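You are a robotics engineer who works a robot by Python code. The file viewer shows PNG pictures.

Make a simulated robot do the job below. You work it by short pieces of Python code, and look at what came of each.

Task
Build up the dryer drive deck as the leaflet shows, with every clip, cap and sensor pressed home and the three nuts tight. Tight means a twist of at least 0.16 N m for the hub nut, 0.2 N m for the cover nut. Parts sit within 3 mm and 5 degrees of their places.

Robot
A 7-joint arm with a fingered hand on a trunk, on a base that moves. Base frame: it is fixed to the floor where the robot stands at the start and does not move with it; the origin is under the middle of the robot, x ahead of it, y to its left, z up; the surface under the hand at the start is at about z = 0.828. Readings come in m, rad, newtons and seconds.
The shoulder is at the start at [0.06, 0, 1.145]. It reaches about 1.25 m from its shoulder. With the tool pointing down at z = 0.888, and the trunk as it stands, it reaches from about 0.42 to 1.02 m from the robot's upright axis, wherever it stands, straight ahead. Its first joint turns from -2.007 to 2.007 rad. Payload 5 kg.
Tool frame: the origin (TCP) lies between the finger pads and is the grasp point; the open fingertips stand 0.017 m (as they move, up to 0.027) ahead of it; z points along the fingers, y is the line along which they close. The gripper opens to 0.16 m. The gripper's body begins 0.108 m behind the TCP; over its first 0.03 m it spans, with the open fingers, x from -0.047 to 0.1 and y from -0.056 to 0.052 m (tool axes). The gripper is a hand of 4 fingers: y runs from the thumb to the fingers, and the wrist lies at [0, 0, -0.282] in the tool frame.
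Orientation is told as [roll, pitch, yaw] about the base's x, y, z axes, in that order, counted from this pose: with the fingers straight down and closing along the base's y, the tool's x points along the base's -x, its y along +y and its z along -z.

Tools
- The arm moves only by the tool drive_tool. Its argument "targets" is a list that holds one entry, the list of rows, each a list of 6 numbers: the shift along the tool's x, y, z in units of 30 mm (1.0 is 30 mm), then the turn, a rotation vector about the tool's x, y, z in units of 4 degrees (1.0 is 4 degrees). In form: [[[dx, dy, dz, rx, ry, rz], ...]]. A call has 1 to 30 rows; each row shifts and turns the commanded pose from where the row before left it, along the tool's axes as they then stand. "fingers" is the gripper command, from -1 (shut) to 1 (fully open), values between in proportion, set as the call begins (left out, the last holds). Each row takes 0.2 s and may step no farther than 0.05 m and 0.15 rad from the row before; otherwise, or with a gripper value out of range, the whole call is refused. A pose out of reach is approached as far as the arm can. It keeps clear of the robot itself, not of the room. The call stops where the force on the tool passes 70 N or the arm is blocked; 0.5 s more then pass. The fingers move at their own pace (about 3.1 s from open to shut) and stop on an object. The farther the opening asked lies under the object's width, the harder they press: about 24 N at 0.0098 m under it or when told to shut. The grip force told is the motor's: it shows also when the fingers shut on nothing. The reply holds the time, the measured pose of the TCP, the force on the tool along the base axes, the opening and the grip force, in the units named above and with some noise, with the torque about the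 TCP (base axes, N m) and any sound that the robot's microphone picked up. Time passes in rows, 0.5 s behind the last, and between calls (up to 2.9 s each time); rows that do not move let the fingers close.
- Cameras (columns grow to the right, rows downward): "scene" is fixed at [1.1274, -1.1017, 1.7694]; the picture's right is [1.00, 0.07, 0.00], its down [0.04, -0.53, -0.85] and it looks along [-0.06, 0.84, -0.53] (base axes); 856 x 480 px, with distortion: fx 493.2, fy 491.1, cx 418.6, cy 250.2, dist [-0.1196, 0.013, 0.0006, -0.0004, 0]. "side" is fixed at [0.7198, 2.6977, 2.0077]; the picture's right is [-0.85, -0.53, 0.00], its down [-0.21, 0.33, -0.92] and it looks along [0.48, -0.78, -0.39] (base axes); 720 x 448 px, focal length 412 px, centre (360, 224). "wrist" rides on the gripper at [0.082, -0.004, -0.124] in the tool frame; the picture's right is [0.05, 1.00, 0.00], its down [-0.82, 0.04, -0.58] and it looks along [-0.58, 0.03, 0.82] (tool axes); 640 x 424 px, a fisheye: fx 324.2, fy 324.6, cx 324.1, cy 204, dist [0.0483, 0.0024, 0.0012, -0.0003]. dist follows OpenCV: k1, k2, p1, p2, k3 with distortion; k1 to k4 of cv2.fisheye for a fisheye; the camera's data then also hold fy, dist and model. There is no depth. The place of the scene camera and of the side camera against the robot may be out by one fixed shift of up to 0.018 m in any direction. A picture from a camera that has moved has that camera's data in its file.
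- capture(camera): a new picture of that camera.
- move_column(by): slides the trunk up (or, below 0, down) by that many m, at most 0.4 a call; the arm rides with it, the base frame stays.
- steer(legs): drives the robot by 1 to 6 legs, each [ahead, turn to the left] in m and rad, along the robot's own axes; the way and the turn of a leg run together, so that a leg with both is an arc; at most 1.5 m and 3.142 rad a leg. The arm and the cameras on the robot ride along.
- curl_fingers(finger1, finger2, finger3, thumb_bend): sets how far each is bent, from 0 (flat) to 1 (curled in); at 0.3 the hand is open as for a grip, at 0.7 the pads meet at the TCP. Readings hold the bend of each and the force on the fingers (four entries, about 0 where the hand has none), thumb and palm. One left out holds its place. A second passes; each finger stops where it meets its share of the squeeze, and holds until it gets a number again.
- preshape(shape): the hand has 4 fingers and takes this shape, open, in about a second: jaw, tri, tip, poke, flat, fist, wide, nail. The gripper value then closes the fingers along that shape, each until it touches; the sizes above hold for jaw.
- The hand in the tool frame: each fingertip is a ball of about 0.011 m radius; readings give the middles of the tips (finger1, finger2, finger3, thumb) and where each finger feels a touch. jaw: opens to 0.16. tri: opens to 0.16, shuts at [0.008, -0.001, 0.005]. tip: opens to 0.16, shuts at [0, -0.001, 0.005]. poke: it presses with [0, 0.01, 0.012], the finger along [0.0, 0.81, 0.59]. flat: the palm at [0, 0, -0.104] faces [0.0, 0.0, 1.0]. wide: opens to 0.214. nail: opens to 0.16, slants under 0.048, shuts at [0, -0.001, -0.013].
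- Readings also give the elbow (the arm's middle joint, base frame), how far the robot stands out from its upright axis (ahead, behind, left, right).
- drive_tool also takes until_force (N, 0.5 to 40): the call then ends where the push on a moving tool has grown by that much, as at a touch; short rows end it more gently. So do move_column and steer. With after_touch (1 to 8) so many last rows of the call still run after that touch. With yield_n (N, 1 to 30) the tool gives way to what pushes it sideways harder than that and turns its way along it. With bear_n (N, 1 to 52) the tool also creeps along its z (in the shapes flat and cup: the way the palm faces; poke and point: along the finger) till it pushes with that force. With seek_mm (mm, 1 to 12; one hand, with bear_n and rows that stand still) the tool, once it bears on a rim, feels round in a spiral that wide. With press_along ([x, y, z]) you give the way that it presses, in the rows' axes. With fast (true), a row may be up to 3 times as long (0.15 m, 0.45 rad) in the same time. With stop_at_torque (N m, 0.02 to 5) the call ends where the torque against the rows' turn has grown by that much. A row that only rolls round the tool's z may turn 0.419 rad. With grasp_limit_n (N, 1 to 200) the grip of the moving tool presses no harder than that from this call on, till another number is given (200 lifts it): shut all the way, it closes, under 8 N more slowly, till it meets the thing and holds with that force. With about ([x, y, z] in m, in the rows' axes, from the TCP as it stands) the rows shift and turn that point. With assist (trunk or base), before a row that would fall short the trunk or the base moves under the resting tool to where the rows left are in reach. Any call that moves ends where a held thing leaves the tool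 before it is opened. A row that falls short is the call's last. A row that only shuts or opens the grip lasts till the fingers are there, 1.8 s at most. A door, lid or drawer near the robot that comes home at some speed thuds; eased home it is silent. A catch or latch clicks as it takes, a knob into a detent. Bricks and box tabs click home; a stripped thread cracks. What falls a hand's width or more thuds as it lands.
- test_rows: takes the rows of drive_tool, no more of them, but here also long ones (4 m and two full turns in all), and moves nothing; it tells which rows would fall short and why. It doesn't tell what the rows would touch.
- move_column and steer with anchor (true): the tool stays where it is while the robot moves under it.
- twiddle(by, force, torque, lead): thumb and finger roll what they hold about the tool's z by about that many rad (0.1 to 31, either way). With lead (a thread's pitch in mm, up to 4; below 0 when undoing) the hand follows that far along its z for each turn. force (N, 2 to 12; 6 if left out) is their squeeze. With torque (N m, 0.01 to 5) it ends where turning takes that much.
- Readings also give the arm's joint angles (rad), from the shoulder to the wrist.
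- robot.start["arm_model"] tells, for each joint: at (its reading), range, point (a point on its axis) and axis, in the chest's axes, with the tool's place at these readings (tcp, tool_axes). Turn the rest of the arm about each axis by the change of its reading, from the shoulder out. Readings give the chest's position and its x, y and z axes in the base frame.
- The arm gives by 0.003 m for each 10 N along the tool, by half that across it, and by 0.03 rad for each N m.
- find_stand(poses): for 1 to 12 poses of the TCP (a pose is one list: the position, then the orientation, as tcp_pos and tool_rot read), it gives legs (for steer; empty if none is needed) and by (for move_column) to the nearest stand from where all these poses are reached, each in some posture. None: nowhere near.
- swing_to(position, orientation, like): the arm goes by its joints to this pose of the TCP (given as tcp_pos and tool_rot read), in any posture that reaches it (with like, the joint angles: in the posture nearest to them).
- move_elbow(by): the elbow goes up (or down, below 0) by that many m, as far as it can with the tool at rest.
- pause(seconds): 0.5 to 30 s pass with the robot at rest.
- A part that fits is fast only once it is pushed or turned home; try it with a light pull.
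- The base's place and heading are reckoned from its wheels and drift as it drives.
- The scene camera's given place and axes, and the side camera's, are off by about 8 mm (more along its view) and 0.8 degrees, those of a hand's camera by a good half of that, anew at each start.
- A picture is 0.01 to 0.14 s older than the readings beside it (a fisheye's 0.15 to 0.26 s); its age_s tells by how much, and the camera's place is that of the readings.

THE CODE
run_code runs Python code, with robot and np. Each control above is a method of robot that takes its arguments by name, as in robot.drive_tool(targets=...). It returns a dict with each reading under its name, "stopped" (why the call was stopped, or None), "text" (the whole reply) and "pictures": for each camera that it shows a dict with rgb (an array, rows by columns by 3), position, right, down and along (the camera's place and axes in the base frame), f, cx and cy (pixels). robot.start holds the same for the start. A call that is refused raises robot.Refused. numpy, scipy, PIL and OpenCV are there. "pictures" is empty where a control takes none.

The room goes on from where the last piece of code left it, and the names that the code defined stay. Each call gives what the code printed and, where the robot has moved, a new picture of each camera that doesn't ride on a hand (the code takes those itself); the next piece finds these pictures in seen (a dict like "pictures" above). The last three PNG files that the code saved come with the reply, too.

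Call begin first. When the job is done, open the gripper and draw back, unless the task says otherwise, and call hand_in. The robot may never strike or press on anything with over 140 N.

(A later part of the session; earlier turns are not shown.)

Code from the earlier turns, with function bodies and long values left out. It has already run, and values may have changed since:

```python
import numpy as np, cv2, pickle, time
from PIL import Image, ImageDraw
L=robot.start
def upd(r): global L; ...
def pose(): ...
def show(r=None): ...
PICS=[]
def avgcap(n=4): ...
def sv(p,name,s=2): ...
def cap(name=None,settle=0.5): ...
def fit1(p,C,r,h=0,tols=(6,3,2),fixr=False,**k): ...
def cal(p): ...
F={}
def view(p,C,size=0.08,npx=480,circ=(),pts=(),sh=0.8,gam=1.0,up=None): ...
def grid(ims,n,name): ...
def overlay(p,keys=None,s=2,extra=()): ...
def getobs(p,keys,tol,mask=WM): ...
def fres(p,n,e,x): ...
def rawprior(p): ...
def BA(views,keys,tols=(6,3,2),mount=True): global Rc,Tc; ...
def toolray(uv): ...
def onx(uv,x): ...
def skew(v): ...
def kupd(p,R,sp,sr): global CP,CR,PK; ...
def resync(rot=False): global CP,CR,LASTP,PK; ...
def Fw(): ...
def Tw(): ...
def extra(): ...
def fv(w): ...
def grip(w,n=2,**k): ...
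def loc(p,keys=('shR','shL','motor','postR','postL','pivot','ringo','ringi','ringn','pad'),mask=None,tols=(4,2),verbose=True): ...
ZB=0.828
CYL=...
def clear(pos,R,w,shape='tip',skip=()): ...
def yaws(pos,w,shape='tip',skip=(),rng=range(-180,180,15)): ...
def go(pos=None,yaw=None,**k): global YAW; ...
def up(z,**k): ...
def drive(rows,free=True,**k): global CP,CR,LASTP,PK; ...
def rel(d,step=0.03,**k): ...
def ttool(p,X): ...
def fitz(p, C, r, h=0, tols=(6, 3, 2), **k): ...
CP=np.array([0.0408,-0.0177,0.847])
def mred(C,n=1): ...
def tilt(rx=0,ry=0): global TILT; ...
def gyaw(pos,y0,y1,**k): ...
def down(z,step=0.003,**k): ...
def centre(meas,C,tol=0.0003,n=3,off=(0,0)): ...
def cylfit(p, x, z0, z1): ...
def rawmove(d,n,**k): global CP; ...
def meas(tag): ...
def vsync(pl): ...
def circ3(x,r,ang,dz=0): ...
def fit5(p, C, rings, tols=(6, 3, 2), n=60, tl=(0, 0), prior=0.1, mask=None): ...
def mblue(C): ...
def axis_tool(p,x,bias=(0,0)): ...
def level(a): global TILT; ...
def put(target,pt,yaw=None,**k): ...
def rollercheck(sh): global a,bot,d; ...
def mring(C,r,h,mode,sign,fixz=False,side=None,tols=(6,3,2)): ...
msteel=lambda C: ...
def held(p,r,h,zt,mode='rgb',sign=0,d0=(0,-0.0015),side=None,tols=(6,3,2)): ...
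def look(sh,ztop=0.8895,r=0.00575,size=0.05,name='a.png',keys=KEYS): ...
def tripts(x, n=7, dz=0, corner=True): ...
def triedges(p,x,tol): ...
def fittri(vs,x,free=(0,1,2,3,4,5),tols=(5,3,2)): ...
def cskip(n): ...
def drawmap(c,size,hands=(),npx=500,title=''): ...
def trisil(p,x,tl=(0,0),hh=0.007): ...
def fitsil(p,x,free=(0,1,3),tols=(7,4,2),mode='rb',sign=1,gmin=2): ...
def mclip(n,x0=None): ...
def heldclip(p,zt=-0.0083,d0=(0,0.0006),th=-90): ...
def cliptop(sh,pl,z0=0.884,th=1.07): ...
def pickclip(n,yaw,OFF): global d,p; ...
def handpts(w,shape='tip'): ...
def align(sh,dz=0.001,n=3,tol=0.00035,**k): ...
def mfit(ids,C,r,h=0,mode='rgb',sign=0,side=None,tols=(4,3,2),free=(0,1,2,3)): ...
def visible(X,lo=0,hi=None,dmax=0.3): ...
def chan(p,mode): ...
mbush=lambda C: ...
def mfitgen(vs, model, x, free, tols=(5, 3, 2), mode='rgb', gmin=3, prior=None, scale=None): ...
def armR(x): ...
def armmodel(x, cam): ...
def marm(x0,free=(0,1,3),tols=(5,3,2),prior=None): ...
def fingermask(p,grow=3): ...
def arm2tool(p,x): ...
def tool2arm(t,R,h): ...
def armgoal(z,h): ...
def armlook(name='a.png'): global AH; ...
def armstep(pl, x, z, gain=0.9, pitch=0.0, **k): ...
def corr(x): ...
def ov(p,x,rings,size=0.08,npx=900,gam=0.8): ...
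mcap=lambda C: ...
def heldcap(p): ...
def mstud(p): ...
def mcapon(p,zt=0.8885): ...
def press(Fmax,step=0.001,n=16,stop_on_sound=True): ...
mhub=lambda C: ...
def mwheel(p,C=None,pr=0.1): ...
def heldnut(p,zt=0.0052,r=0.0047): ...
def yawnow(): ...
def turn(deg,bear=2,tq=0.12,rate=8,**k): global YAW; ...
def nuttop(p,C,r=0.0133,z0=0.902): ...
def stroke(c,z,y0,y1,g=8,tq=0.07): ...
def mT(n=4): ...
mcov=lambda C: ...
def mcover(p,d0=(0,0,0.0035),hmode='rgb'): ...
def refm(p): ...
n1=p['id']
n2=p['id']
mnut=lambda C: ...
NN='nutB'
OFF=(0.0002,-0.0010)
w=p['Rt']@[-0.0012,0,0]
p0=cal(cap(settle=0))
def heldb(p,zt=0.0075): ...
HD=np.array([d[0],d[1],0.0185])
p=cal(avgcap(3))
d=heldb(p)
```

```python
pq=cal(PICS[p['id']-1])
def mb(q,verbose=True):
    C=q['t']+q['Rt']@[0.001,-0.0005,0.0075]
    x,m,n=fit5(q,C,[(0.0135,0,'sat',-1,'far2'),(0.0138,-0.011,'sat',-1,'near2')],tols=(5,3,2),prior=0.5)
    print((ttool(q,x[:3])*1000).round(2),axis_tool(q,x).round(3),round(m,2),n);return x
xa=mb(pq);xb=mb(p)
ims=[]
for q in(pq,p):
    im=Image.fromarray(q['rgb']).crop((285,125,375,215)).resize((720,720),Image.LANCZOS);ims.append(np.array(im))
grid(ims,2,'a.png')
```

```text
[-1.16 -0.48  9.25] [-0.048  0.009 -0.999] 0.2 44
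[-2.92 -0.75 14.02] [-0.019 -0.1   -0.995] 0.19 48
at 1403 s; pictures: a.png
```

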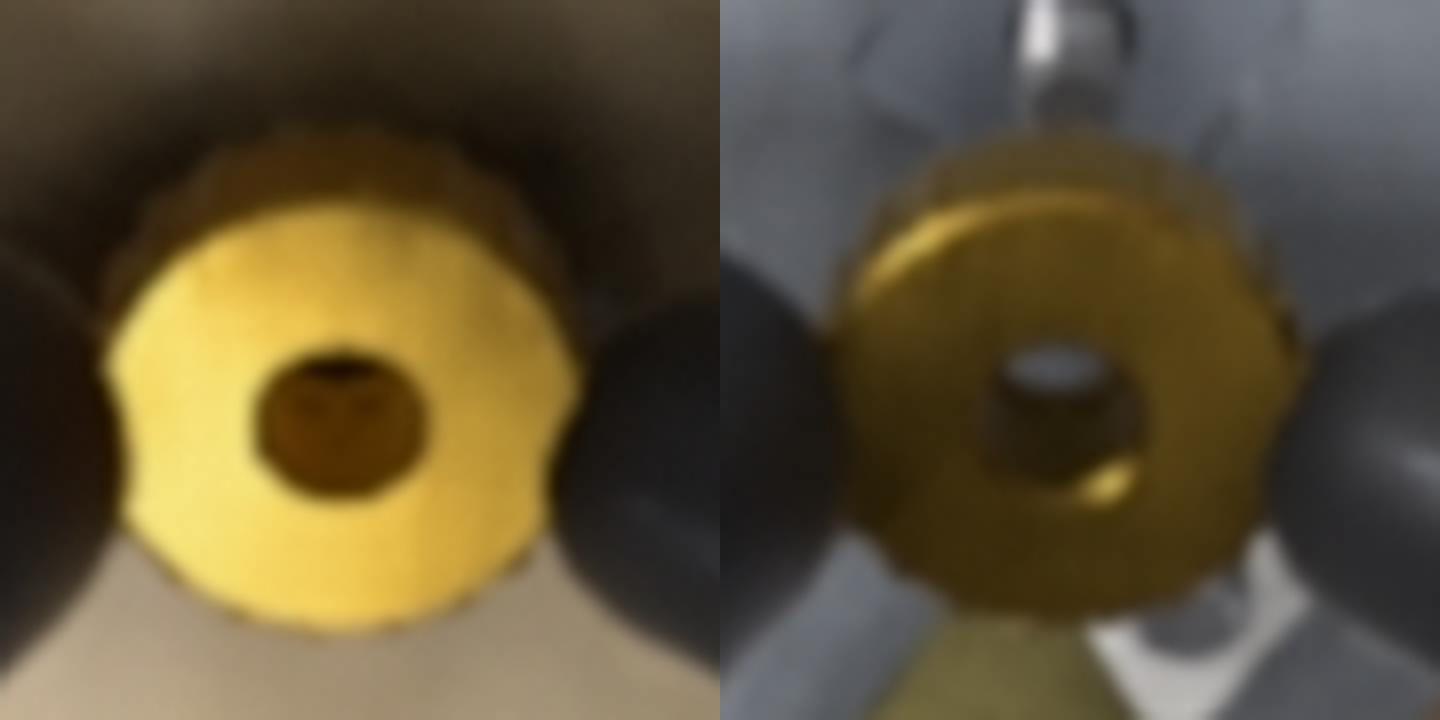

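```python
HD=np.array([0.001,-0.0004,0.019])
def offs(p):
    return (F['motor']-refm(p))*[1,1,0]
def alignS(nm,n=3,dz=0.001,tol=0.00035):
    for k in range(n):
        p=cal(cap());o=offs(p);W=p['t']+p['Rt']@HD+o;e=(F[nm]-W)*[1,1,0];print('offs',(o*1000).round(2),'err',(e*1000).round(2))
        if np.linalg.norm(e)<tol or k==n-1: break
        rel(e*0.9-[0,0,dz])
    return p,o
p,o=alignS('postL')
im1=view(p,np.r_[F['postL'][:2],0.885]-o,0.04,600,gam=0.7,circ=[[*(F['postL']-o)[:2],0.891,0.004],[*(F['postL']-o)[:2],0.875,0.004]])
down(0.917,step=0.005); p,o=alignS('postL',dz=0.0008)
im2=view(p,F['motor'],0.04,600,gam=0.9,circ=[[*(F['motor']-o)[:2],0.8988,0.0047]])
for i in range(9):
    r=rel([0,0,-0.003],step=0.001,until_force=2.5,free=False); show()
    if r['stopped'] or np.linalg.norm(Fw())>3 or CP[2]<0.895: break
extra(); print('bottom z',pose()[0][2]-0.019)
p=cal(avgcap(2)); im3=view(p,p['t']+p['Rt']@[0,0,0.015],0.06,600,gam=0.7)
grid([im1,im2,im3],3,'a.png')
```

```text
offs [ 0.24  0.1  -0.  ] err [-1.39  0.27 -0.  ]
offs [ 0.02  0.03 -0.  ] err [-0.12 -0.24 -0.  ]
offs [ 0.3   0.39 -0.  ] err [ 0.29 -0.2  -0.  ]
offs [ 0.06  0.5  -0.  ] err [ 0.41 -0.17 -0.  ]
offs [ 0.28  0.57 -0.  ] err [ 0.19 -0.29 -0.  ]
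t 1409.1 pos [0.0437 0.3032 0.9121] rpy [  0.2   0.  121.8] F [-0.4  0.3 -0.1] T [ 0.03 -0.01 -0.01] w 0.0219 g 5.3 stop None
t 1410.3 pos [0.0441 0.3025 0.9104] rpy [  0.2   0.  121.8] F [-0.2 -0.1 -0.4] T [-0.02  0.02 -0.05] w 0.0219 g 4.5 stop None
t 1411.5 pos [0.0433 0.3018 0.9073] rpy [  0.2   0.  121.8] F [-0.7  0.8 -1. ] T [0.01 0.01 0.01] w 0.0219 g 4.9 stop None
t 1412.6 pos [0.0428 0.3032 0.9038] rpy [  0.2   0.  121.8] F [ 0.6 -1.3  0.4] T [-0.    0.01  0.01] w 0.0219 g 4.6 stop None
t 1413.7 pos [0.0425 0.3037 0.9023] rpy [  0.2   0.  121.8] F [-0.3 -0.4  0.1] T [0.02 0.01 0.  ] w 0.0219 g 4.6 stop None
STOP stopped in row 4: the force on the tool changed by as much as was asked; the commanded pose now lies on the row's line, as far along as the tool got
t 1415.1 pos [0.043  0.3036 0.9   ] rpy [  0.2  -0.1 121.8] F [-1.   2.6  0.1] T [-0.01  0.01 -0.04] w 0.0221 g 3.4 stop stopped in row 4: the force on the tool changed by as much as was asked; the commanded pose now lies on the row's line, as far along as the tool got
    finger forces: [0.0, 4.1, 0.0, 0.0, 4.7, 0.1] | fingertips: [[0.0294, 0.1086, -0.0025], [0.0, 0.0213, 0.006], [-0.0305, 0.1028, 0.0011], [-0.0003, -0.0237, 0.0036]] | touch: [-, [-0.0002, 0.0131, 0.0059], -, [-0.0003, -0.0129, 0.0055]] | stopped in row 4: the force on the tool changed by as much as was asked; the commanded pose now lies on the row's line, as far along as the tool got
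bottom z 0.881
at 1416 s; pictures: scene, side, a.png
```

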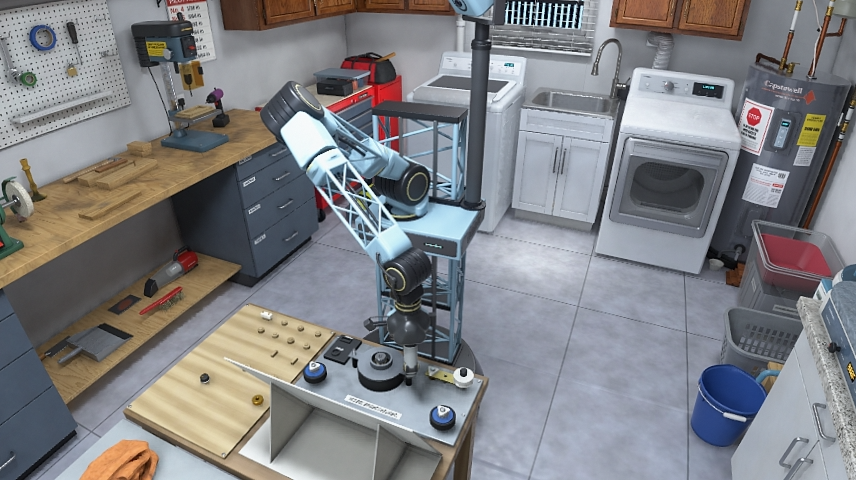

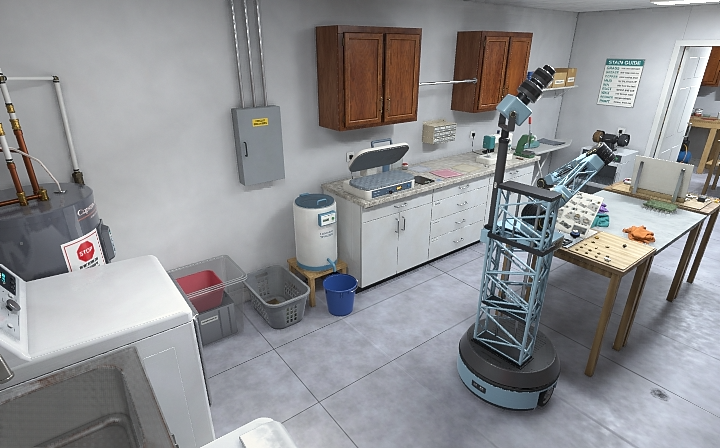

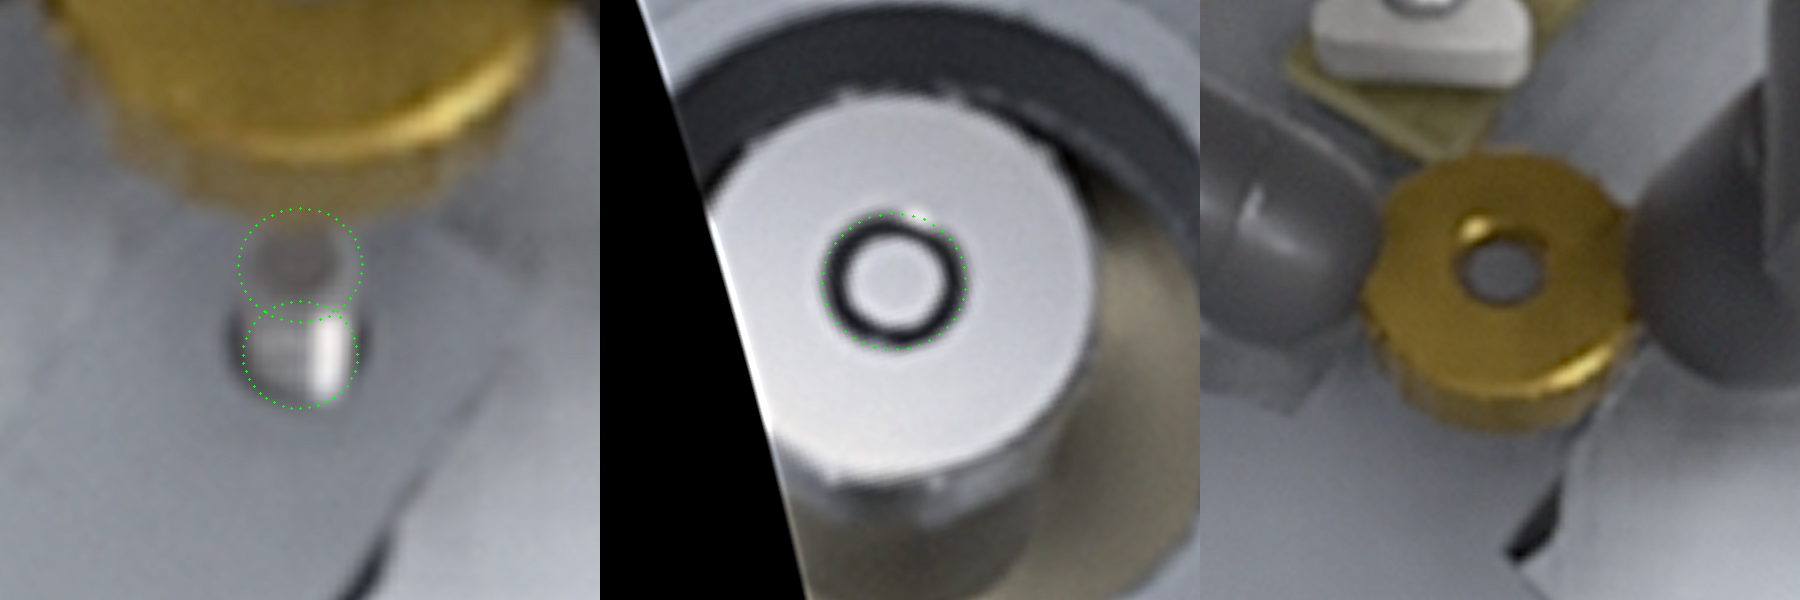

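```python
CYL['stud']=(-0.003,0.431,0.009,0.890)
yaws([*F['postL'][:2],0.899],0.028,'tip',skip=('postL','ears','cover','ring'),rng=range(-140,140,10))
rel([-0.0002,0.0006,0],free=False); show()
for dg in (32,45,45,45,45,30):
    r=turn(dg,about=[0.001,-0.0004,0]) if False else turn(dg)
    if r['stopped'] or np.linalg.norm(Fw()[:2])>5: break
extra()
p=cal(avgcap(2)); Image.fromarray(view(p,p['t']+p['Rt']@[0,0,0.012],0.06,700,gam=0.7)).save('b.png')
```

```text
-140:-4(collar) -130:9 -120:22 -110:33 -100:38 -90:41 -80:37 -70:33 -60:23 -50:17 -40:19 -30:16 -20:13 -10:11 0:9 10:8 20:12 30:9 40:9 50:17 60:27 70:29 80:33 90:40 100:39 110:34 120:26 130:12
t 1416.1 pos [0.0431 0.3037 0.9004] rpy [  0.2  -0.1 121.8] F [-1.   2.5 -1.1] T [-0.01  0.02  0.  ] w 0.0221 g 4.7 stop None
yaw 89.7 pos [0.0436 0.3034 0.8995] F [1.5 3.6 0.5] T [0.041 0.004 0.04 ] q7 -1.857 ff 4.1,5.3  
yaw 44.7 pos [0.0442 0.3036 0.8992] F [2.7 1.8 0.8] T [ 0.016 -0.015  0.01 ] q7 -1.204 ff 4.0,5.2  
yaw -0.0 pos [0.0443 0.3036 0.8981] F [ 3.2 -0.7  0.6] T [ 0.01  -0.028  0.05 ] q7 -0.572 ff 4.4,5.4  
yaw -45.4 pos [0.044  0.3032 0.8977] F [ 3.4 -0.6  1.5] T [ 0.016 -0.015  0.02 ] q7 0.047 ff 5.8,4.3  
yaw -90.0 pos [0.0448 0.3021 0.8973] F [ 2.9 -1.4  1.5] T [ 0.003 -0.009  0.01 ] q7 0.649 ff 6.2,3.1  
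yaw -120.1 pos [0.0438 0.3023 0.8969] F [ 1.8 -2.4  1.1] T [ 0.026 -0.012  0.   ] q7 1.049 ff 5.9,3.6  
    finger forces: [0.0, 5.9, 0.0, 0.0, 3.6, 0.0] | fingertips: [[0.0294, 0.1086, -0.0025], [-0.0002, 0.0217, 0.0063], [-0.0305, 0.1028, 0.0011], [0.0003, -0.0246, 0.0057]] | touch: [-, [-0.0006, 0.0149, 0.0058], -, [0.0016, -0.0128, 0.0053]]
at 1427 s; pictures: scene, side, b.png
```

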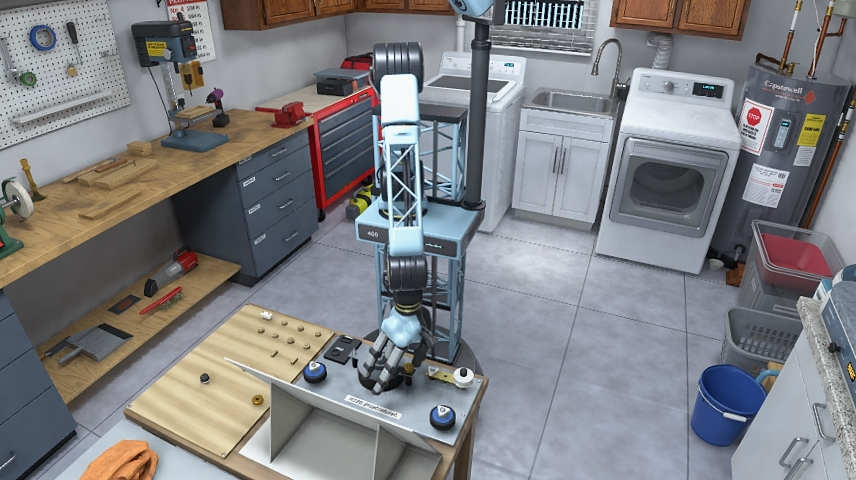

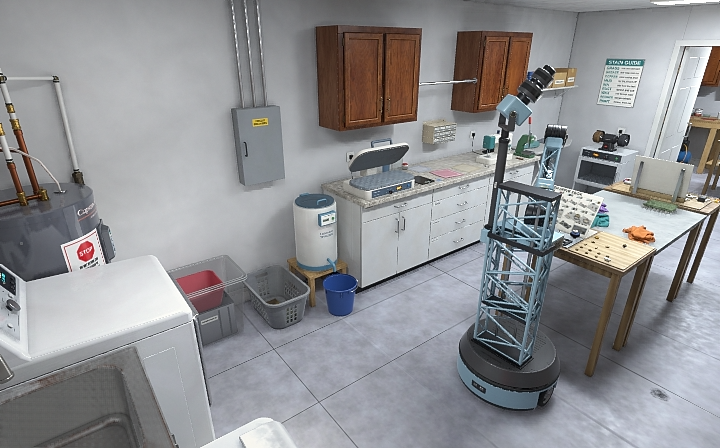

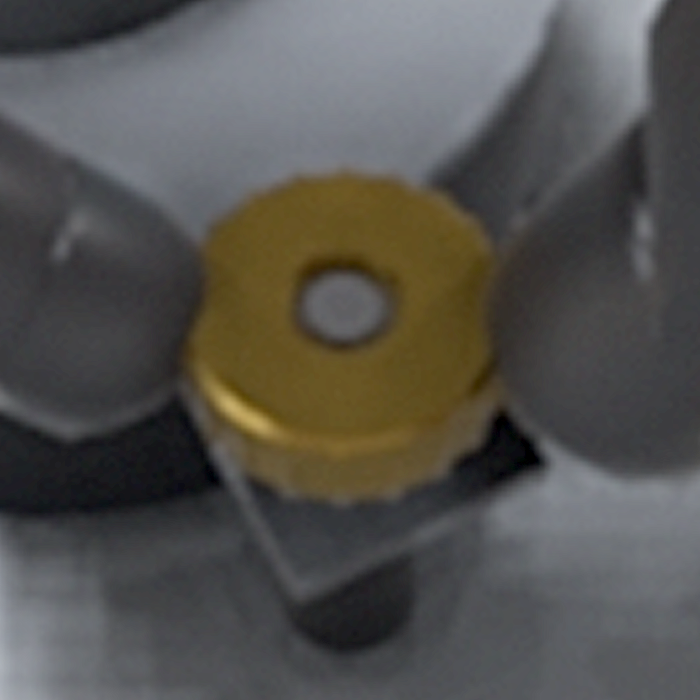

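```python
def nutz(p,nm,z0,o=None):
    # height of the nut top from its far rim, with the stud position fixed
    x=np.r_[F[nm][:2],z0]
    e=fit1(p,x,0.0137,0,mode='sat',sign=-1,side='far',tols=(5,3,2),fixr=True)
    c=np.r_[e['x'][:2],z0];v=c-p['position'];hdir=v[:2]/np.linalg.norm(v[:2]);dd=(c[:2]-x[:2])@hdir
    z=z0+dd*(-v[2])/np.linalg.norm(v[:2]);return z
grip(0.038,n=4,grasp_limit_n=200,free=False); resync(rot=True)
c=F['postL'][:2].copy()
rel([0,0,0.002]); p=cal(avgcap(2)); print('nut top',nutz(p,'postL',0.891)); ims=[view(p,[*c,0.885],0.06,450,gam=0.7)]
for i in range(2):
    go([*c,0.899],yaw=0)
    r,w=stroke(c,0.8958,120,-118,g=6,tq=0.07)
    extra()
    st=r['stopped']
    grip(0.038,n=3,grasp_limit_n=200,free=False); rel([0,0,0.002])
    p=cal(avgcap(2)); print('nut top',nutz(p,'postL',0.890),w); ims.append(view(p,[*c,0.885],0.06,450,gam=0.7))
    if st: break
grid(ims,3,'a.png')
```

```text
nut top 0.8920780631245143
Traceback (most recent call last):
  File "code162", line 13, in <module>
    r,w=stroke(c,0.8958,120,-118,g=6,tq=0.07)
        ~~~~~~^^^^^^^^^^^^^^^^^^^^^^^^^^^^^^^
  File "code142", line 7, in stroke
    r=turn(y0-y1,bear=0,tq=tq)
  File "code136", line 10, in turn
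    r=drive([[0,0,0,0,0,deg/n/4]]*n+[[0]*6]*2,free=False,**kw)
  File "code27", line 5, in drive
    r=upd(robot.drive_tool(targets=[rows],**k));p0=CP.copy();path=[(CP.copy(),CR.copy())]
          ~~~~~~~~~~~~~~~~^^^^^^^^^^^^^^^^^^^^
Refused: the rows must be a list of 1 to 30 entries
at 1440 s; pictures: scene, side
```

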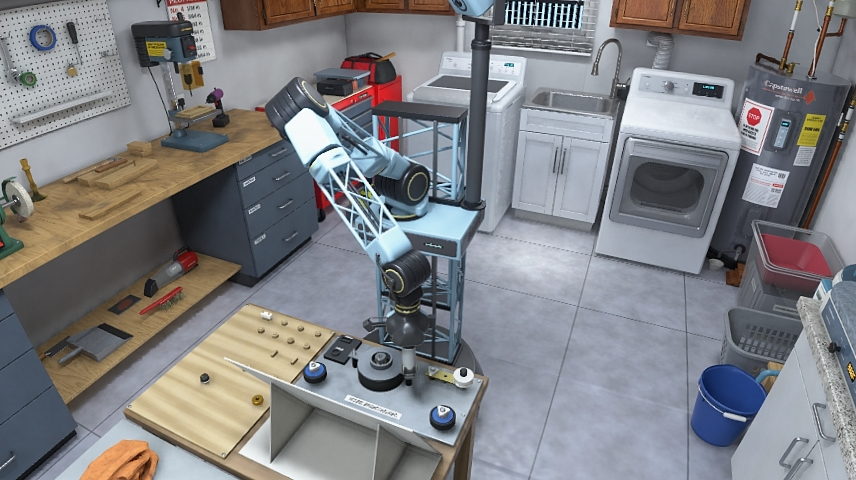

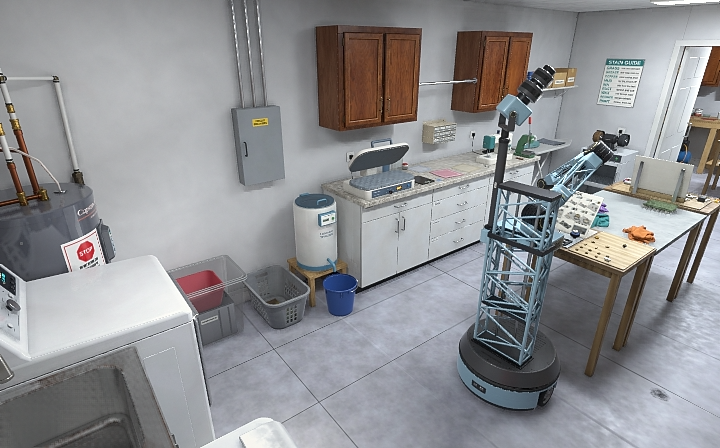

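```python
show(); extra()
def turns(deg,tq=0.06,part=60):
    n=int(np.ceil(deg/part))
    for i in range(n):
        r=turn(deg/n,bear=0,tq=tq)
        if r['stopped'] or Tw()[2]>0.1 or np.linalg.norm(Fw())>8: return True
    return False
def stroke(c,z,y0,y1,g=8,tq=0.06):
    go([c[0],c[1],z],yaw=y0)
    drive([[0]*6]*4,fingers=-1,grasp_limit_n=g,free=False)
    if L['grasp_force']<g*0.6: drive([[0]*6]*4,free=False)
    return turns(y0-y1,tq),L['width']
st=turns(238)
grip(0.038,n=3,grasp_limit_n=200,free=False); rel([0,0,0.002])
p=cal(avgcap(2)); print('nut top',nutz(p,'postL',0.890)); ims.append(view(p,[*c,0.885],0.06,450,gam=0.7))
if not st:
    go([*c,0.899],yaw=0)
    st,w=stroke(c,0.8955,120,-118,g=6); extra()
    grip(0.038,n=3,grasp_limit_n=200,free=False); rel([0,0,0.002])
    p=cal(avgcap(2)); print('nut top',nutz(p,'postL',0.890),w); ims.append(view(p,[*c,0.885],0.06,450,gam=0.7))
grid(ims,3,'a.png')
```

```text
t 1439.7 pos [0.044  0.3027 0.8958] rpy [  0.2  -0.1 119.9] F [ 0.6 -0.3  0.3] T [-0.02 -0.02  0.05] w 0.0212 g 5.7 stop None
    finger forces: [0.1, 5.9, 0.0, 0.0, 6.0, 0.1] | fingertips: [[0.03, 0.1027, 0.0013], [0.0007, 0.022, 0.0075], [-0.0299, 0.1031, 0.0014], [0.0003, -0.023, 0.0041]] | touch: [-, [-0.0011, 0.0127, 0.007], -, [0.0009, -0.0123, 0.0041]]
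yaw 60.6 pos [0.0438 0.3025 0.8961] F [-0.9 -0.7 -0.1] T [-0.026  0.012  0.03 ] q7 -1.454 ff 6.3,5.5  
yaw 1.0 pos [0.0436 0.3029 0.8965] F [-1.6 -0.9  0.4] T [-0.032  0.031  0.04 ] q7 -0.607 ff 5.5,6.4  
yaw -58.8 pos [0.0445 0.303  0.8963] F [-1.  -0.2 -1.8] T [-0.032 -0.001  0.   ] q7 0.202 ff 5.5,6.4  
yaw -118.3 pos [0.0449 0.3031 0.8961] F [-1.5 -0.7 -0.1] T [0.   0.   0.02] q7 1.011 ff 5.6,6.3  
nut top 0.8929301024920065
yaw 60.2 pos [0.044  0.301  0.8952] F [-1.4 -1.6 -0.2] T [0.028 0.042 0.   ] q7 -1.449 ff 6.5,4.5  
yaw 0.7 pos [0.0437 0.3014 0.8953] F [-3.2  0.7  0.3] T [0.015 0.016 0.06 ] q7 -0.607 ff 6.0,4.8  
yaw -58.6 pos [0.0453 0.3022 0.8948] F [-2.7  0.7  0. ] T [-0.003 -0.022  0.03 ] q7 0.206 ff 5.1,6.1  
yaw -118.3 pos [0.0456 0.3019 0.8946] F [-3.7  0.3 -0. ] T [-0.016  0.015  0.02 ] q7 1.005 ff 4.2,7.5  
    finger forces: [0.1, 4.2, 0.0, 0.1, 7.5, 0.1] | fingertips: [[0.0298, 0.0985, 0.0017], [0.0002, 0.021, 0.006], [-0.0303, 0.0997, 0.0034], [0.0004, -0.0239, 0.0044]] | touch: [-, [-0.0015, 0.0121, 0.0065], -, [0.0011, -0.0144, 0.0042]]
nut top 0.8907261731424817 0.0224
at 1472 s; pictures: scene, side, a.png
```

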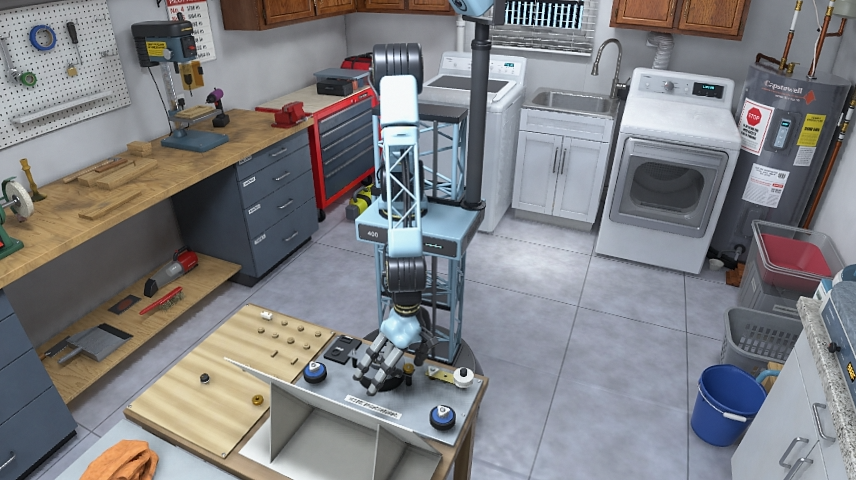

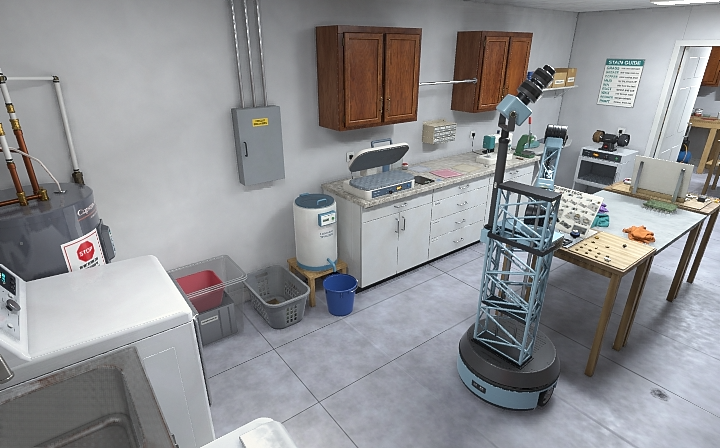

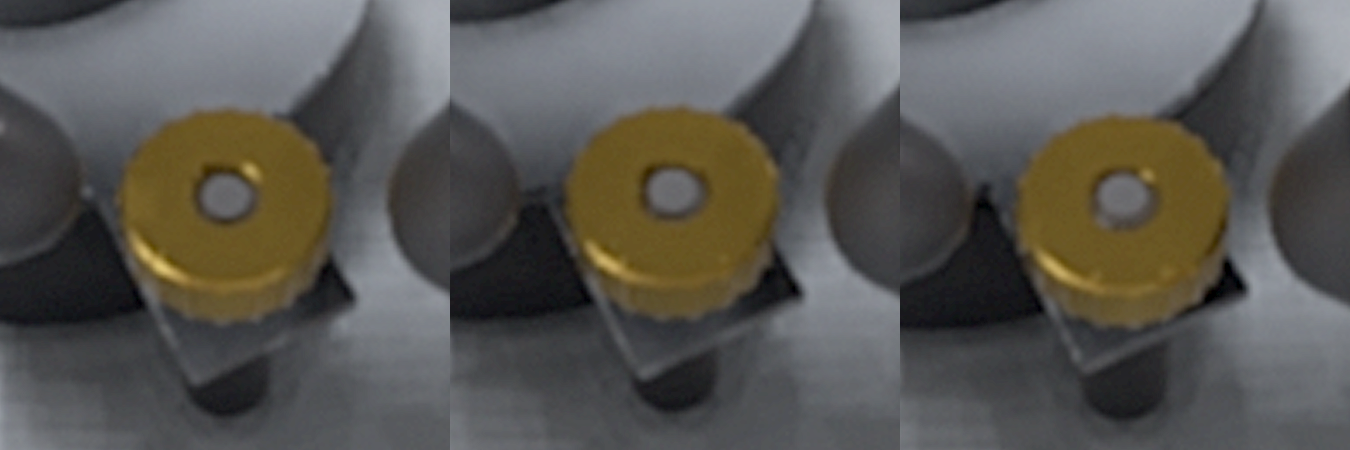

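```python
def rundown(nm,z,y0,y1,n,g=10,zmin=0.8895,dz=0.0002):
    for i in range(n):
        st,w=stroke(F[nm][:2],z,y0,y1,g=g,tq=0.06)
        if st or Tw()[2]>0.085: print('resistance at stroke',i); return z,True
        grip(0.036,n=2,grasp_limit_n=200,free=False); z=max(zmin,z-dz)
    return z,False
go([*c,0.897],yaw=-90)
z,st=rundown('postL',0.893,-62,-118,8)
extra()
p=cal(avgcap(2)); print('nut top',nutz(p,'postL',0.889)); ims.append(view(p,[*c,0.885],0.06,450,gam=0.7))
grid(ims[-3:],3,'a.png')
```

```text
yaw -118.4 pos [0.0454 0.3028 0.8933] F [-0.4 -0.2 -0.4] T [ 0.003 -0.009  0.06 ] q7 1.012 ff 8.1,9.0  
yaw -118.2 pos [0.0434 0.3025 0.8917] F [-1.   0.4 -0.3] T [-0.012 -0.026  0.04 ] q7 1.023 ff 9.2,10.2  
yaw -117.8 pos [0.0436 0.302  0.8909] F [-0.9  1.2 -0. ] T [ 0.013 -0.006  0.01 ] q7 0.995 ff 7.9,10.1  
yaw -118.2 pos [0.0442 0.3025 0.8911] F [-0.4 -2.3  0.4] T [ 0.007 -0.05   0.04 ] q7 1.005 ff 10.0,9.0  
yaw -118.2 pos [0.0438 0.3028 0.8936] F [-0.8 -1.2  0.1] T [-0.043 -0.058  0.03 ] q7 1.007 ff 9.0,9.9  
yaw -118.3 pos [0.0445 0.3032 0.8914] F [-1.2 -1.   0. ] T [ 0.007 -0.019  0.06 ] q7 1.018 ff 7.6,8.7  
yaw -118.3 pos [0.0442 0.3013 0.8915] F [-0.9 -1.1 -0.2] T [0.044 0.026 0.05 ] q7 1.011 ff 8.5,9.1  
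yaw -118.1 pos [0.0452 0.3031 0.8922] F [-0.9 -0.1  0. ] T [-0.042  0.028 -0.01 ] q7 1.016 ff 4.5,5.2  
    finger forces: [0.0, 0.1, 0.0, 0.1, 0.0, 0.0] | fingertips: [[0.0293, 0.124, -0.0156], [0.001, 0.0292, 0.0071], [-0.0305, 0.1246, -0.0157], [-0.0001, -0.0308, 0.0045]]
nut top 0.8907856574868241
at 1533 s; pictures: scene, side, a.png
```

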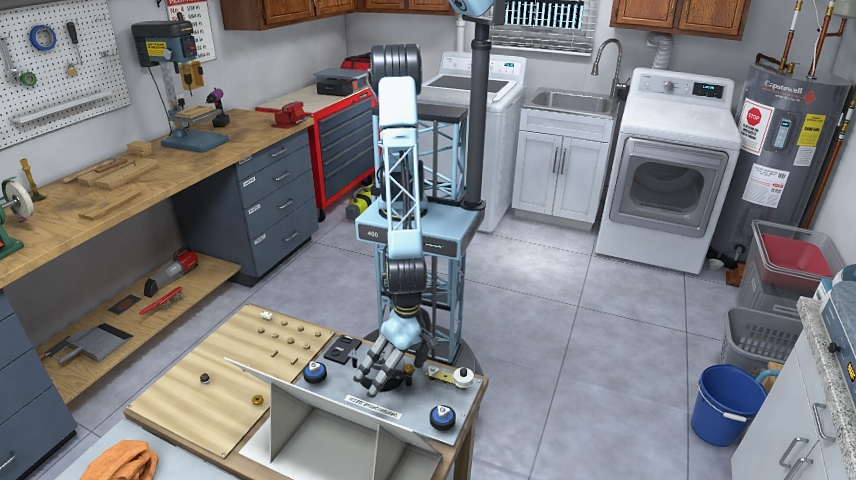

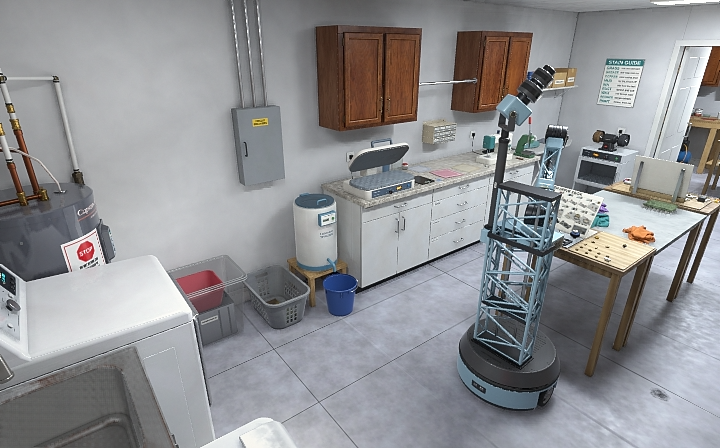

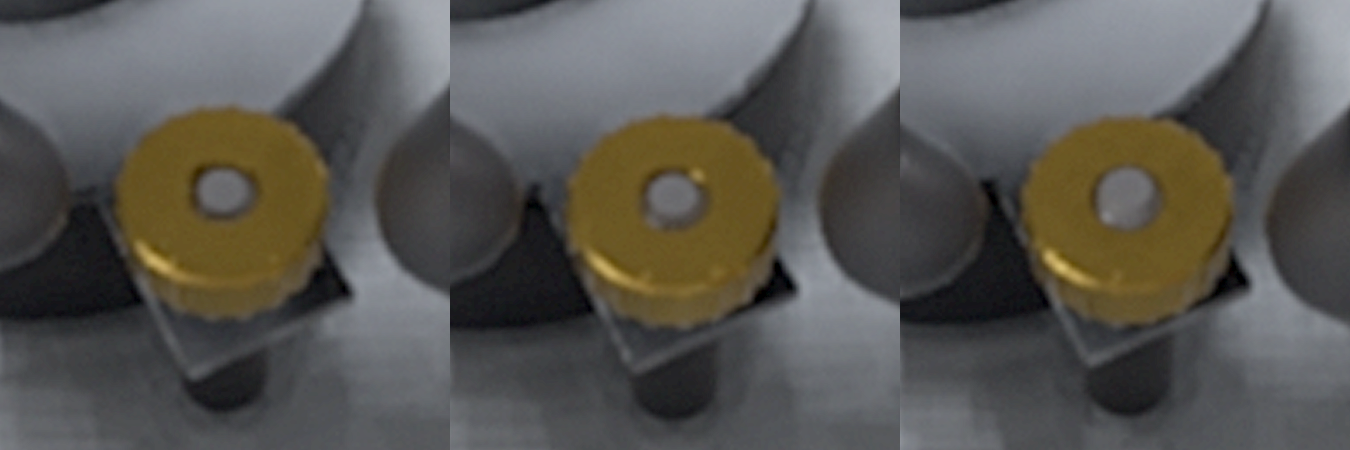

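```python
z,st=rundown('postL',0.891,-62,-118,10,g=18)
extra()
p=cal(avgcap(2)); print('nut top',nutz(p,'postL',0.888)); ims.append(view(p,[*c,0.885],0.06,450,gam=0.7))
grid(ims[-3:],3,'a.png')
```

```text
yaw -118.2 pos [0.0455 0.3036 0.8912] F [-0.8 -1.2  0.1] T [-0.034 -0.023  0.03 ] q7 1.018 ff 16.6,15.5  
yaw -118.0 pos [0.0448 0.3031 0.8903] F [-1.3 -1.5  0.2] T [-0.009 -0.003  0.05 ] q7 1.016 ff 15.9,16.9  
yaw -118.2 pos [0.0449 0.3032 0.8895] F [-0.5 -0.8  0.1] T [-0.026  0.012  0.04 ] q7 1.012 ff 16.7,16.6  
yaw -118.3 pos [0.0437 0.303  0.8893] F [-2.  -3.6  0.1] T [ 0.001 -0.032  0.05 ] q7 1.021 ff 15.8,16.3  
yaw -117.9 pos [0.0447 0.3037 0.8899] F [ 0.6 -0.7 -0.1] T [-0.005 -0.076  0.03 ] q7 1.0 ff 16.4,15.9  
yaw -118.2 pos [0.0454 0.3049 0.8902] F [ 2.8  3.1 -0.4] T [-0.005 -0.044  0.11 ] q7 1.004 ff 16.5,15.6  stopped in row 9: the torque grew by the amount asked; the commanded pose is now the measured one
resistance at stroke 5
    finger forces: [0.0, 16.5, 0.1, 0.0, 15.6, 0.1] | fingertips: [[0.0303, 0.0941, 0.0049], [0.0003, 0.0208, 0.0064], [-0.0296, 0.0954, 0.0034], [0.0001, -0.0227, 0.0043]] | touch: [-, [-0.0009, 0.0128, 0.0063], -, [-0.0009, -0.0139, 0.0043]] | stopped in row 9: the torque grew by the amount asked; the commanded pose is now the measured one
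nut top 0.8893914309071476
at 1579 s; pictures: scene, side, a.png
```

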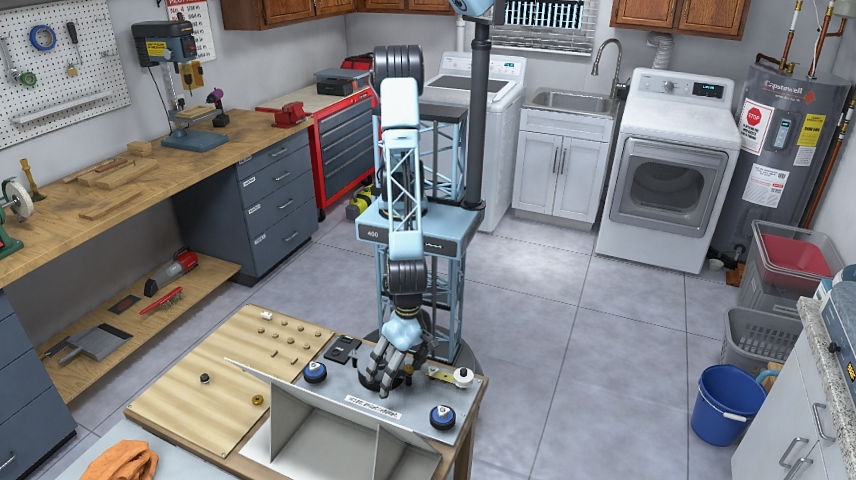

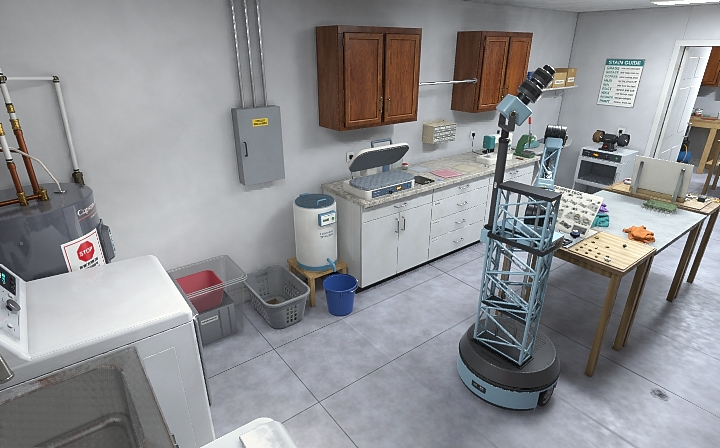

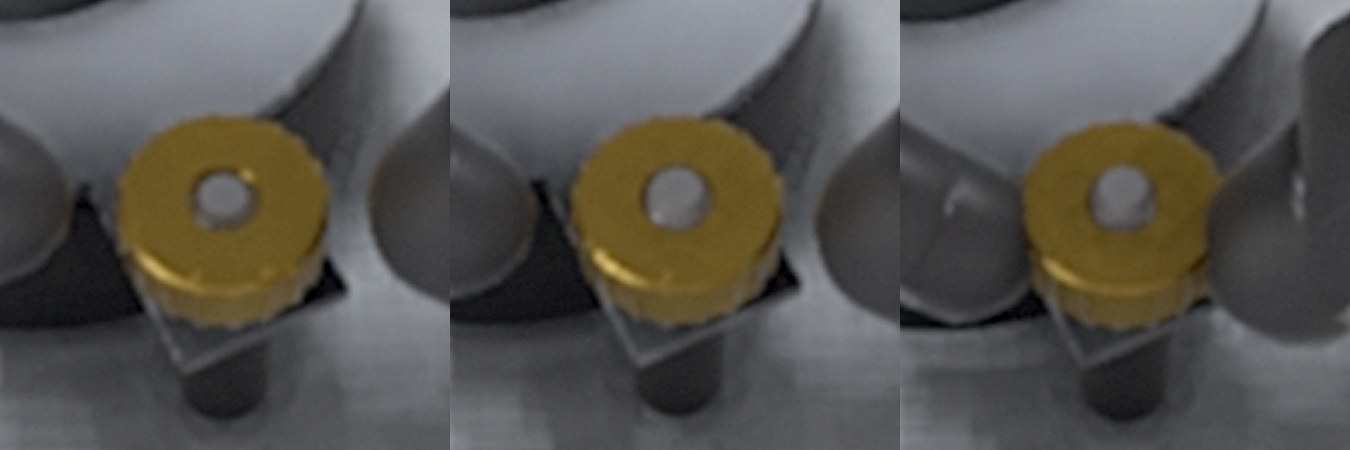

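```python
grip(0.038,n=3,grasp_limit_n=200,free=False); resync(rot=True); YAW=yawnow()
CYL['nutL']=(*F['postL'][:2],0.014,0.889)
up(0.93); grip(0.07,n=2)
def chkcover(yaw,z=0.935):
    go([*F['motor'][:2],z],yaw=yaw); p=cal(avgcap(3)); o=offs(p)
    x,m,n=fit5(p,np.r_[F['motor'][:2]-o[:2],0.8915],[(0.024,0,'gray',1,None),(0.0607,-0.0165,'rgb',0,'near2'),(0.0607,-0.0165,'rgb',0,'far2')],tols=(5,3,2))
    print('yaw',yaw,'cover centre off',((x[:3]+o-[*F['motor'][:2],0.8915])*1000).round(2),'tilt',np.degrees(x[3:]).round(2),round(m,2),n)
    return ov(p,x,[(0.024,0),(0.0607,-0.0165)],size=0.22,npx=750,gam=0.7)
ia=chkcover(-90); ib=chkcover(0)
grid([ia,ib],2,'a.png')
```

```text
yaw -90 cover centre off [-0.81 -0.93 -0.25] tilt [-0.59  0.51] 0.19 90
yaw 0 cover centre off [-1.11 -1.05  0.46] tilt [-0.3   0.16] 0.21 100
at 1588 s; pictures: scene, side, a.png
```

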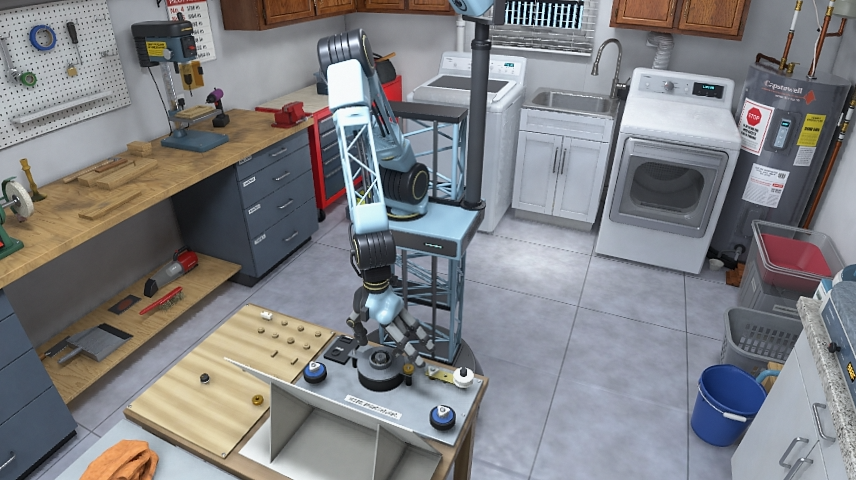

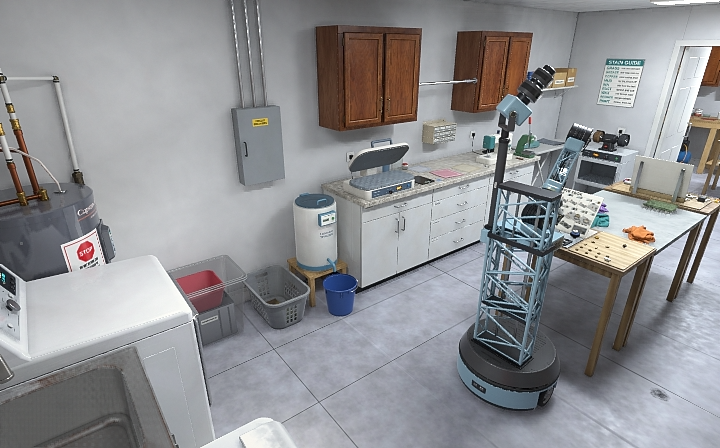

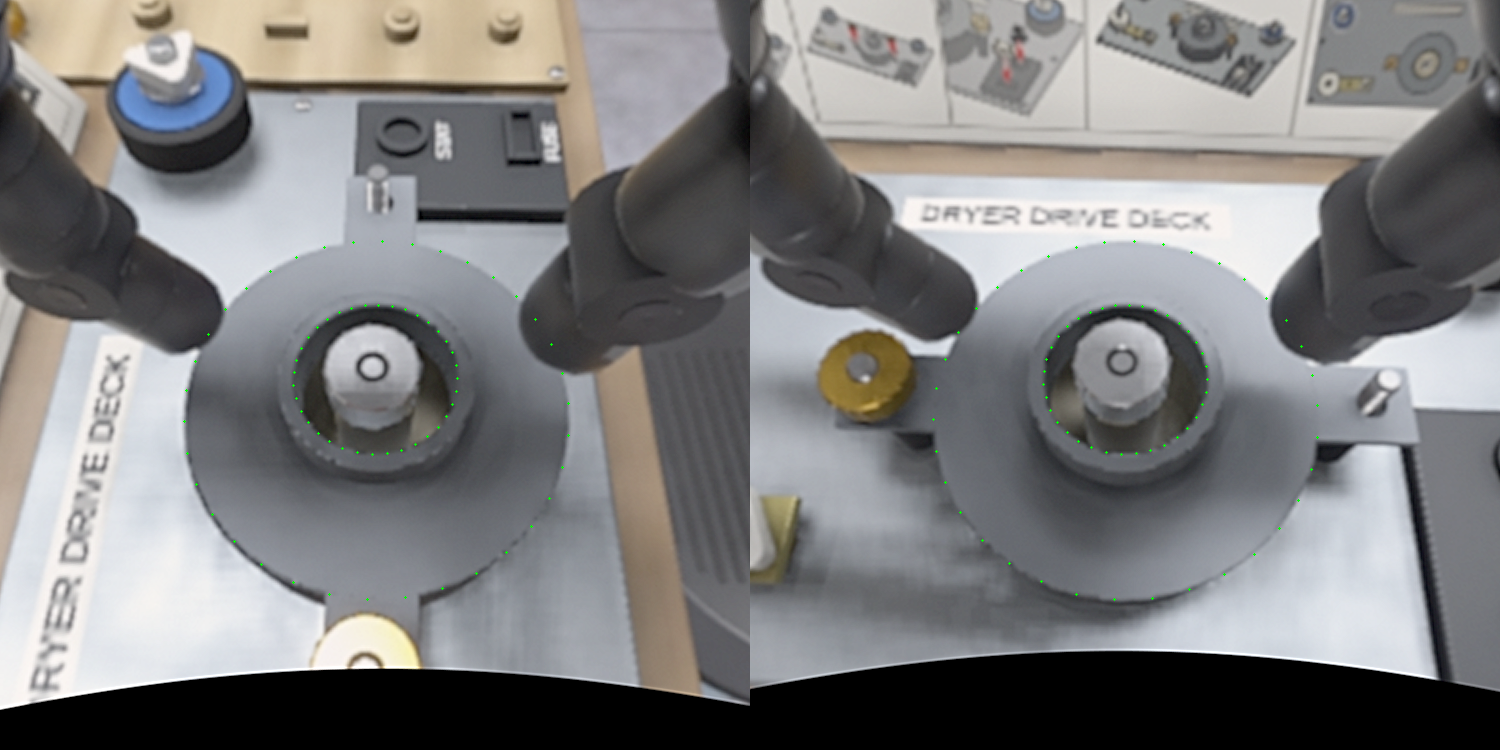

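```python
def centre_nut(nm,z,yaw,ztop=0.888):
    go([*F[nm][:2],0.91],yaw=yaw); grip(0.038,n=2,grasp_limit_n=200)
    down(z+0.003,step=0.004)
    for k in range(3):
        p=cal(cap());e=fit1(p,np.r_[F[nm][:2],ztop],0.0137,0,mode='sat',sign=-1,side='far',tols=(5,3,2),fixr=True)
        d=ttool(p,np.r_[e['x'][:2],ztop]);print('nut in tool',(d*1000).round(2))
        w=p['Rt']@[d[0],d[1]+0.0003,0];w[2]=0
        if np.linalg.norm(w)<0.0005 or k==2: break
        rel(w*0.9-[0,0,0.001])
    down(z,step=0.002,until_force=3); show()
def tighten(target,step=3,nmax=14):
    T0,F0=mT(4); print('baseline',T0.round(3))
    drive([[0]*6]*6,fingers=-1,grasp_limit_n=200,free=False); show(); extra()
    pa=cal(avgcap(2))
    for i in range(nmax):
        r=turn(step,bear=0,tq=0.25); T,Ff=mT(3); print('   Tz',round(T[2]-T0[2],3))
        if r['stopped'] or T[2]-T0[2]>target or 'heard' in L['text']: break
    T,Ff=mT(5); print('held Tz',round(T[2]-T0[2],3),Ff.round(1)); extra()
    pb=cal(avgcap(2)); return pa,pb
up(0.93)
centre_nut('postL',0.8885,-68)
pa,pb=tighten(0.28)
grid([view(q,[*F['postL'][:2],0.884],0.045,600,gam=0.7,sh=1.2) for q in(pa,pb)],2,'a.png')
```

```text
nut in tool [-0.62 -0.84  4.19]
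nut in tool [ 0.71 -0.    2.55]
nut in tool [ 0.15 -0.17  1.85]
t 1596.9 pos [0.0453 0.3008 0.8877] rpy [ -0.1  -0.1 -68. ] F [-0.4  0.7 -0.2] T [ 0.02 -0.    0.01] w 0.0369 g 0.0 stop None
baseline [ 0.002 -0.013 -0.002]
t 1601.2 pos [0.0452 0.3008 0.8873] rpy [  0.1  -0.1 -67.8] F [-0.5  0.6 -0.2] T [0.01 0.   0.04] w 0.0224 g 24.3 stop None
    finger forces: [0.0, 21.2, 0.0, 0.0, 21.9, 0.0] | fingertips: [[0.0301, 0.0992, 0.0026], [-0.0005, 0.0198, 0.006], [-0.0305, 0.102, 0.0023], [0.0006, -0.0233, 0.0029]] | touch: [-, [0.0002, 0.0129, 0.006], -, [0.0002, -0.0135, 0.0032]]
yaw -70.7 pos [0.0452 0.3009 0.8873] F [-0.5 -1.4 -0.3] T [ 0.001 -0.032  0.11 ] q7 0.326 ff 21.4,22.3  
   Tz 0.122
yaw -73.9 pos [0.0451 0.3009 0.8874] F [-0.3 -2.2  0.1] T [ 0.019 -0.025  0.14 ] q7 0.372 ff 21.5,22.4  
   Tz 0.102
yaw -76.7 pos [0.0443 0.3012 0.8872] F [-1.3 -1.6 -0.2] T [ 0.017 -0.047  0.14 ] q7 0.408 ff 21.7,22.7  
   Tz 0.102
yaw -79.7 pos [0.0443 0.3011 0.8872] F [-0.2 -1.4  0.2] T [ 0.011 -0.06   0.11 ] q7 0.45 ff 22.0,22.5  
   Tz 0.132
yaw -82.6 pos [0.0441 0.3012 0.8871] F [ 0.  -2.3 -0.2] T [-0.011 -0.057  0.15 ] q7 0.487 ff 22.1,22.4  
   Tz 0.126
yaw -85.8 pos [0.0441 0.3012 0.8871] F [ 0.1 -1.7 -0. ] T [-0.018 -0.038  0.15 ] q7 0.531 ff 22.3,22.6  
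   Tz 0.156
yaw -88.6 pos [0.044  0.3012 0.8873] F [ 0.5 -3.   0.5] T [ 0.039 -0.05   0.15 ] q7 0.567 ff 22.2,22.0  
   Tz 0.156
yaw -91.7 pos [0.0441 0.301  0.8871] F [ 0.4 -1.7 -0.3] T [-0.015 -0.048  0.18 ] q7 0.611 ff 22.2,22.8  
   Tz 0.179
yaw -94.4 pos [0.044  0.301  0.8874] F [-0.4 -0.9  0. ] T [ 0.026 -0.012  0.17 ] q7 0.646 ff 22.0,22.7  
   Tz 0.169
yaw -97.8 pos [0.0439 0.3012 0.8874] F [ 0.6 -3.3  0.6] T [-0.04  -0.036  0.25 ] q7 0.691 ff 22.5,22.3  
   Tz 0.183
yaw -100.6 pos [0.0439 0.3013 0.8874] F [ 0.6 -3.9 -0.1] T [ 0.023 -0.034  0.21 ] q7 0.719 ff 22.7,21.9  
   Tz 0.186
yaw -103.8 pos [0.044  0.3013 0.8874] F [-1.8 -3.9 -0.2] T [-0.015 -0.016  0.2  ] q7 0.764 ff 21.9,23.4  
   Tz 0.222
yaw -106.7 pos [0.0438 0.3011 0.8875] F [-0.8 -2.7 -0.5] T [ 0.004 -0.041  0.27 ] q7 0.799 ff 22.6,22.8  
   Tz 0.219
yaw -109.6 pos [0.0439 0.3011 0.8875] F [-3.  -1.7  0.2] T [ 0.001 -0.063  0.22 ] q7 0.84 ff 21.6,24.7  
   Tz 0.222
held Tz 0.248 [-3.7 -1.6 -0. ]
    finger forces: [0.1, 21.6, 0.0, 0.0, 24.6, 0.0] | fingertips: [[0.0299, 0.0949, 0.0045], [-0.0005, 0.0198, 0.006], [-0.0305, 0.102, 0.0023], [0.0006, -0.0233, 0.0029]] | touch: [-, [-0.0006, 0.0137, 0.0062], -, [0.0011, -0.014, 0.003]]
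at 1636 s; pictures: scene, side, a.png
```

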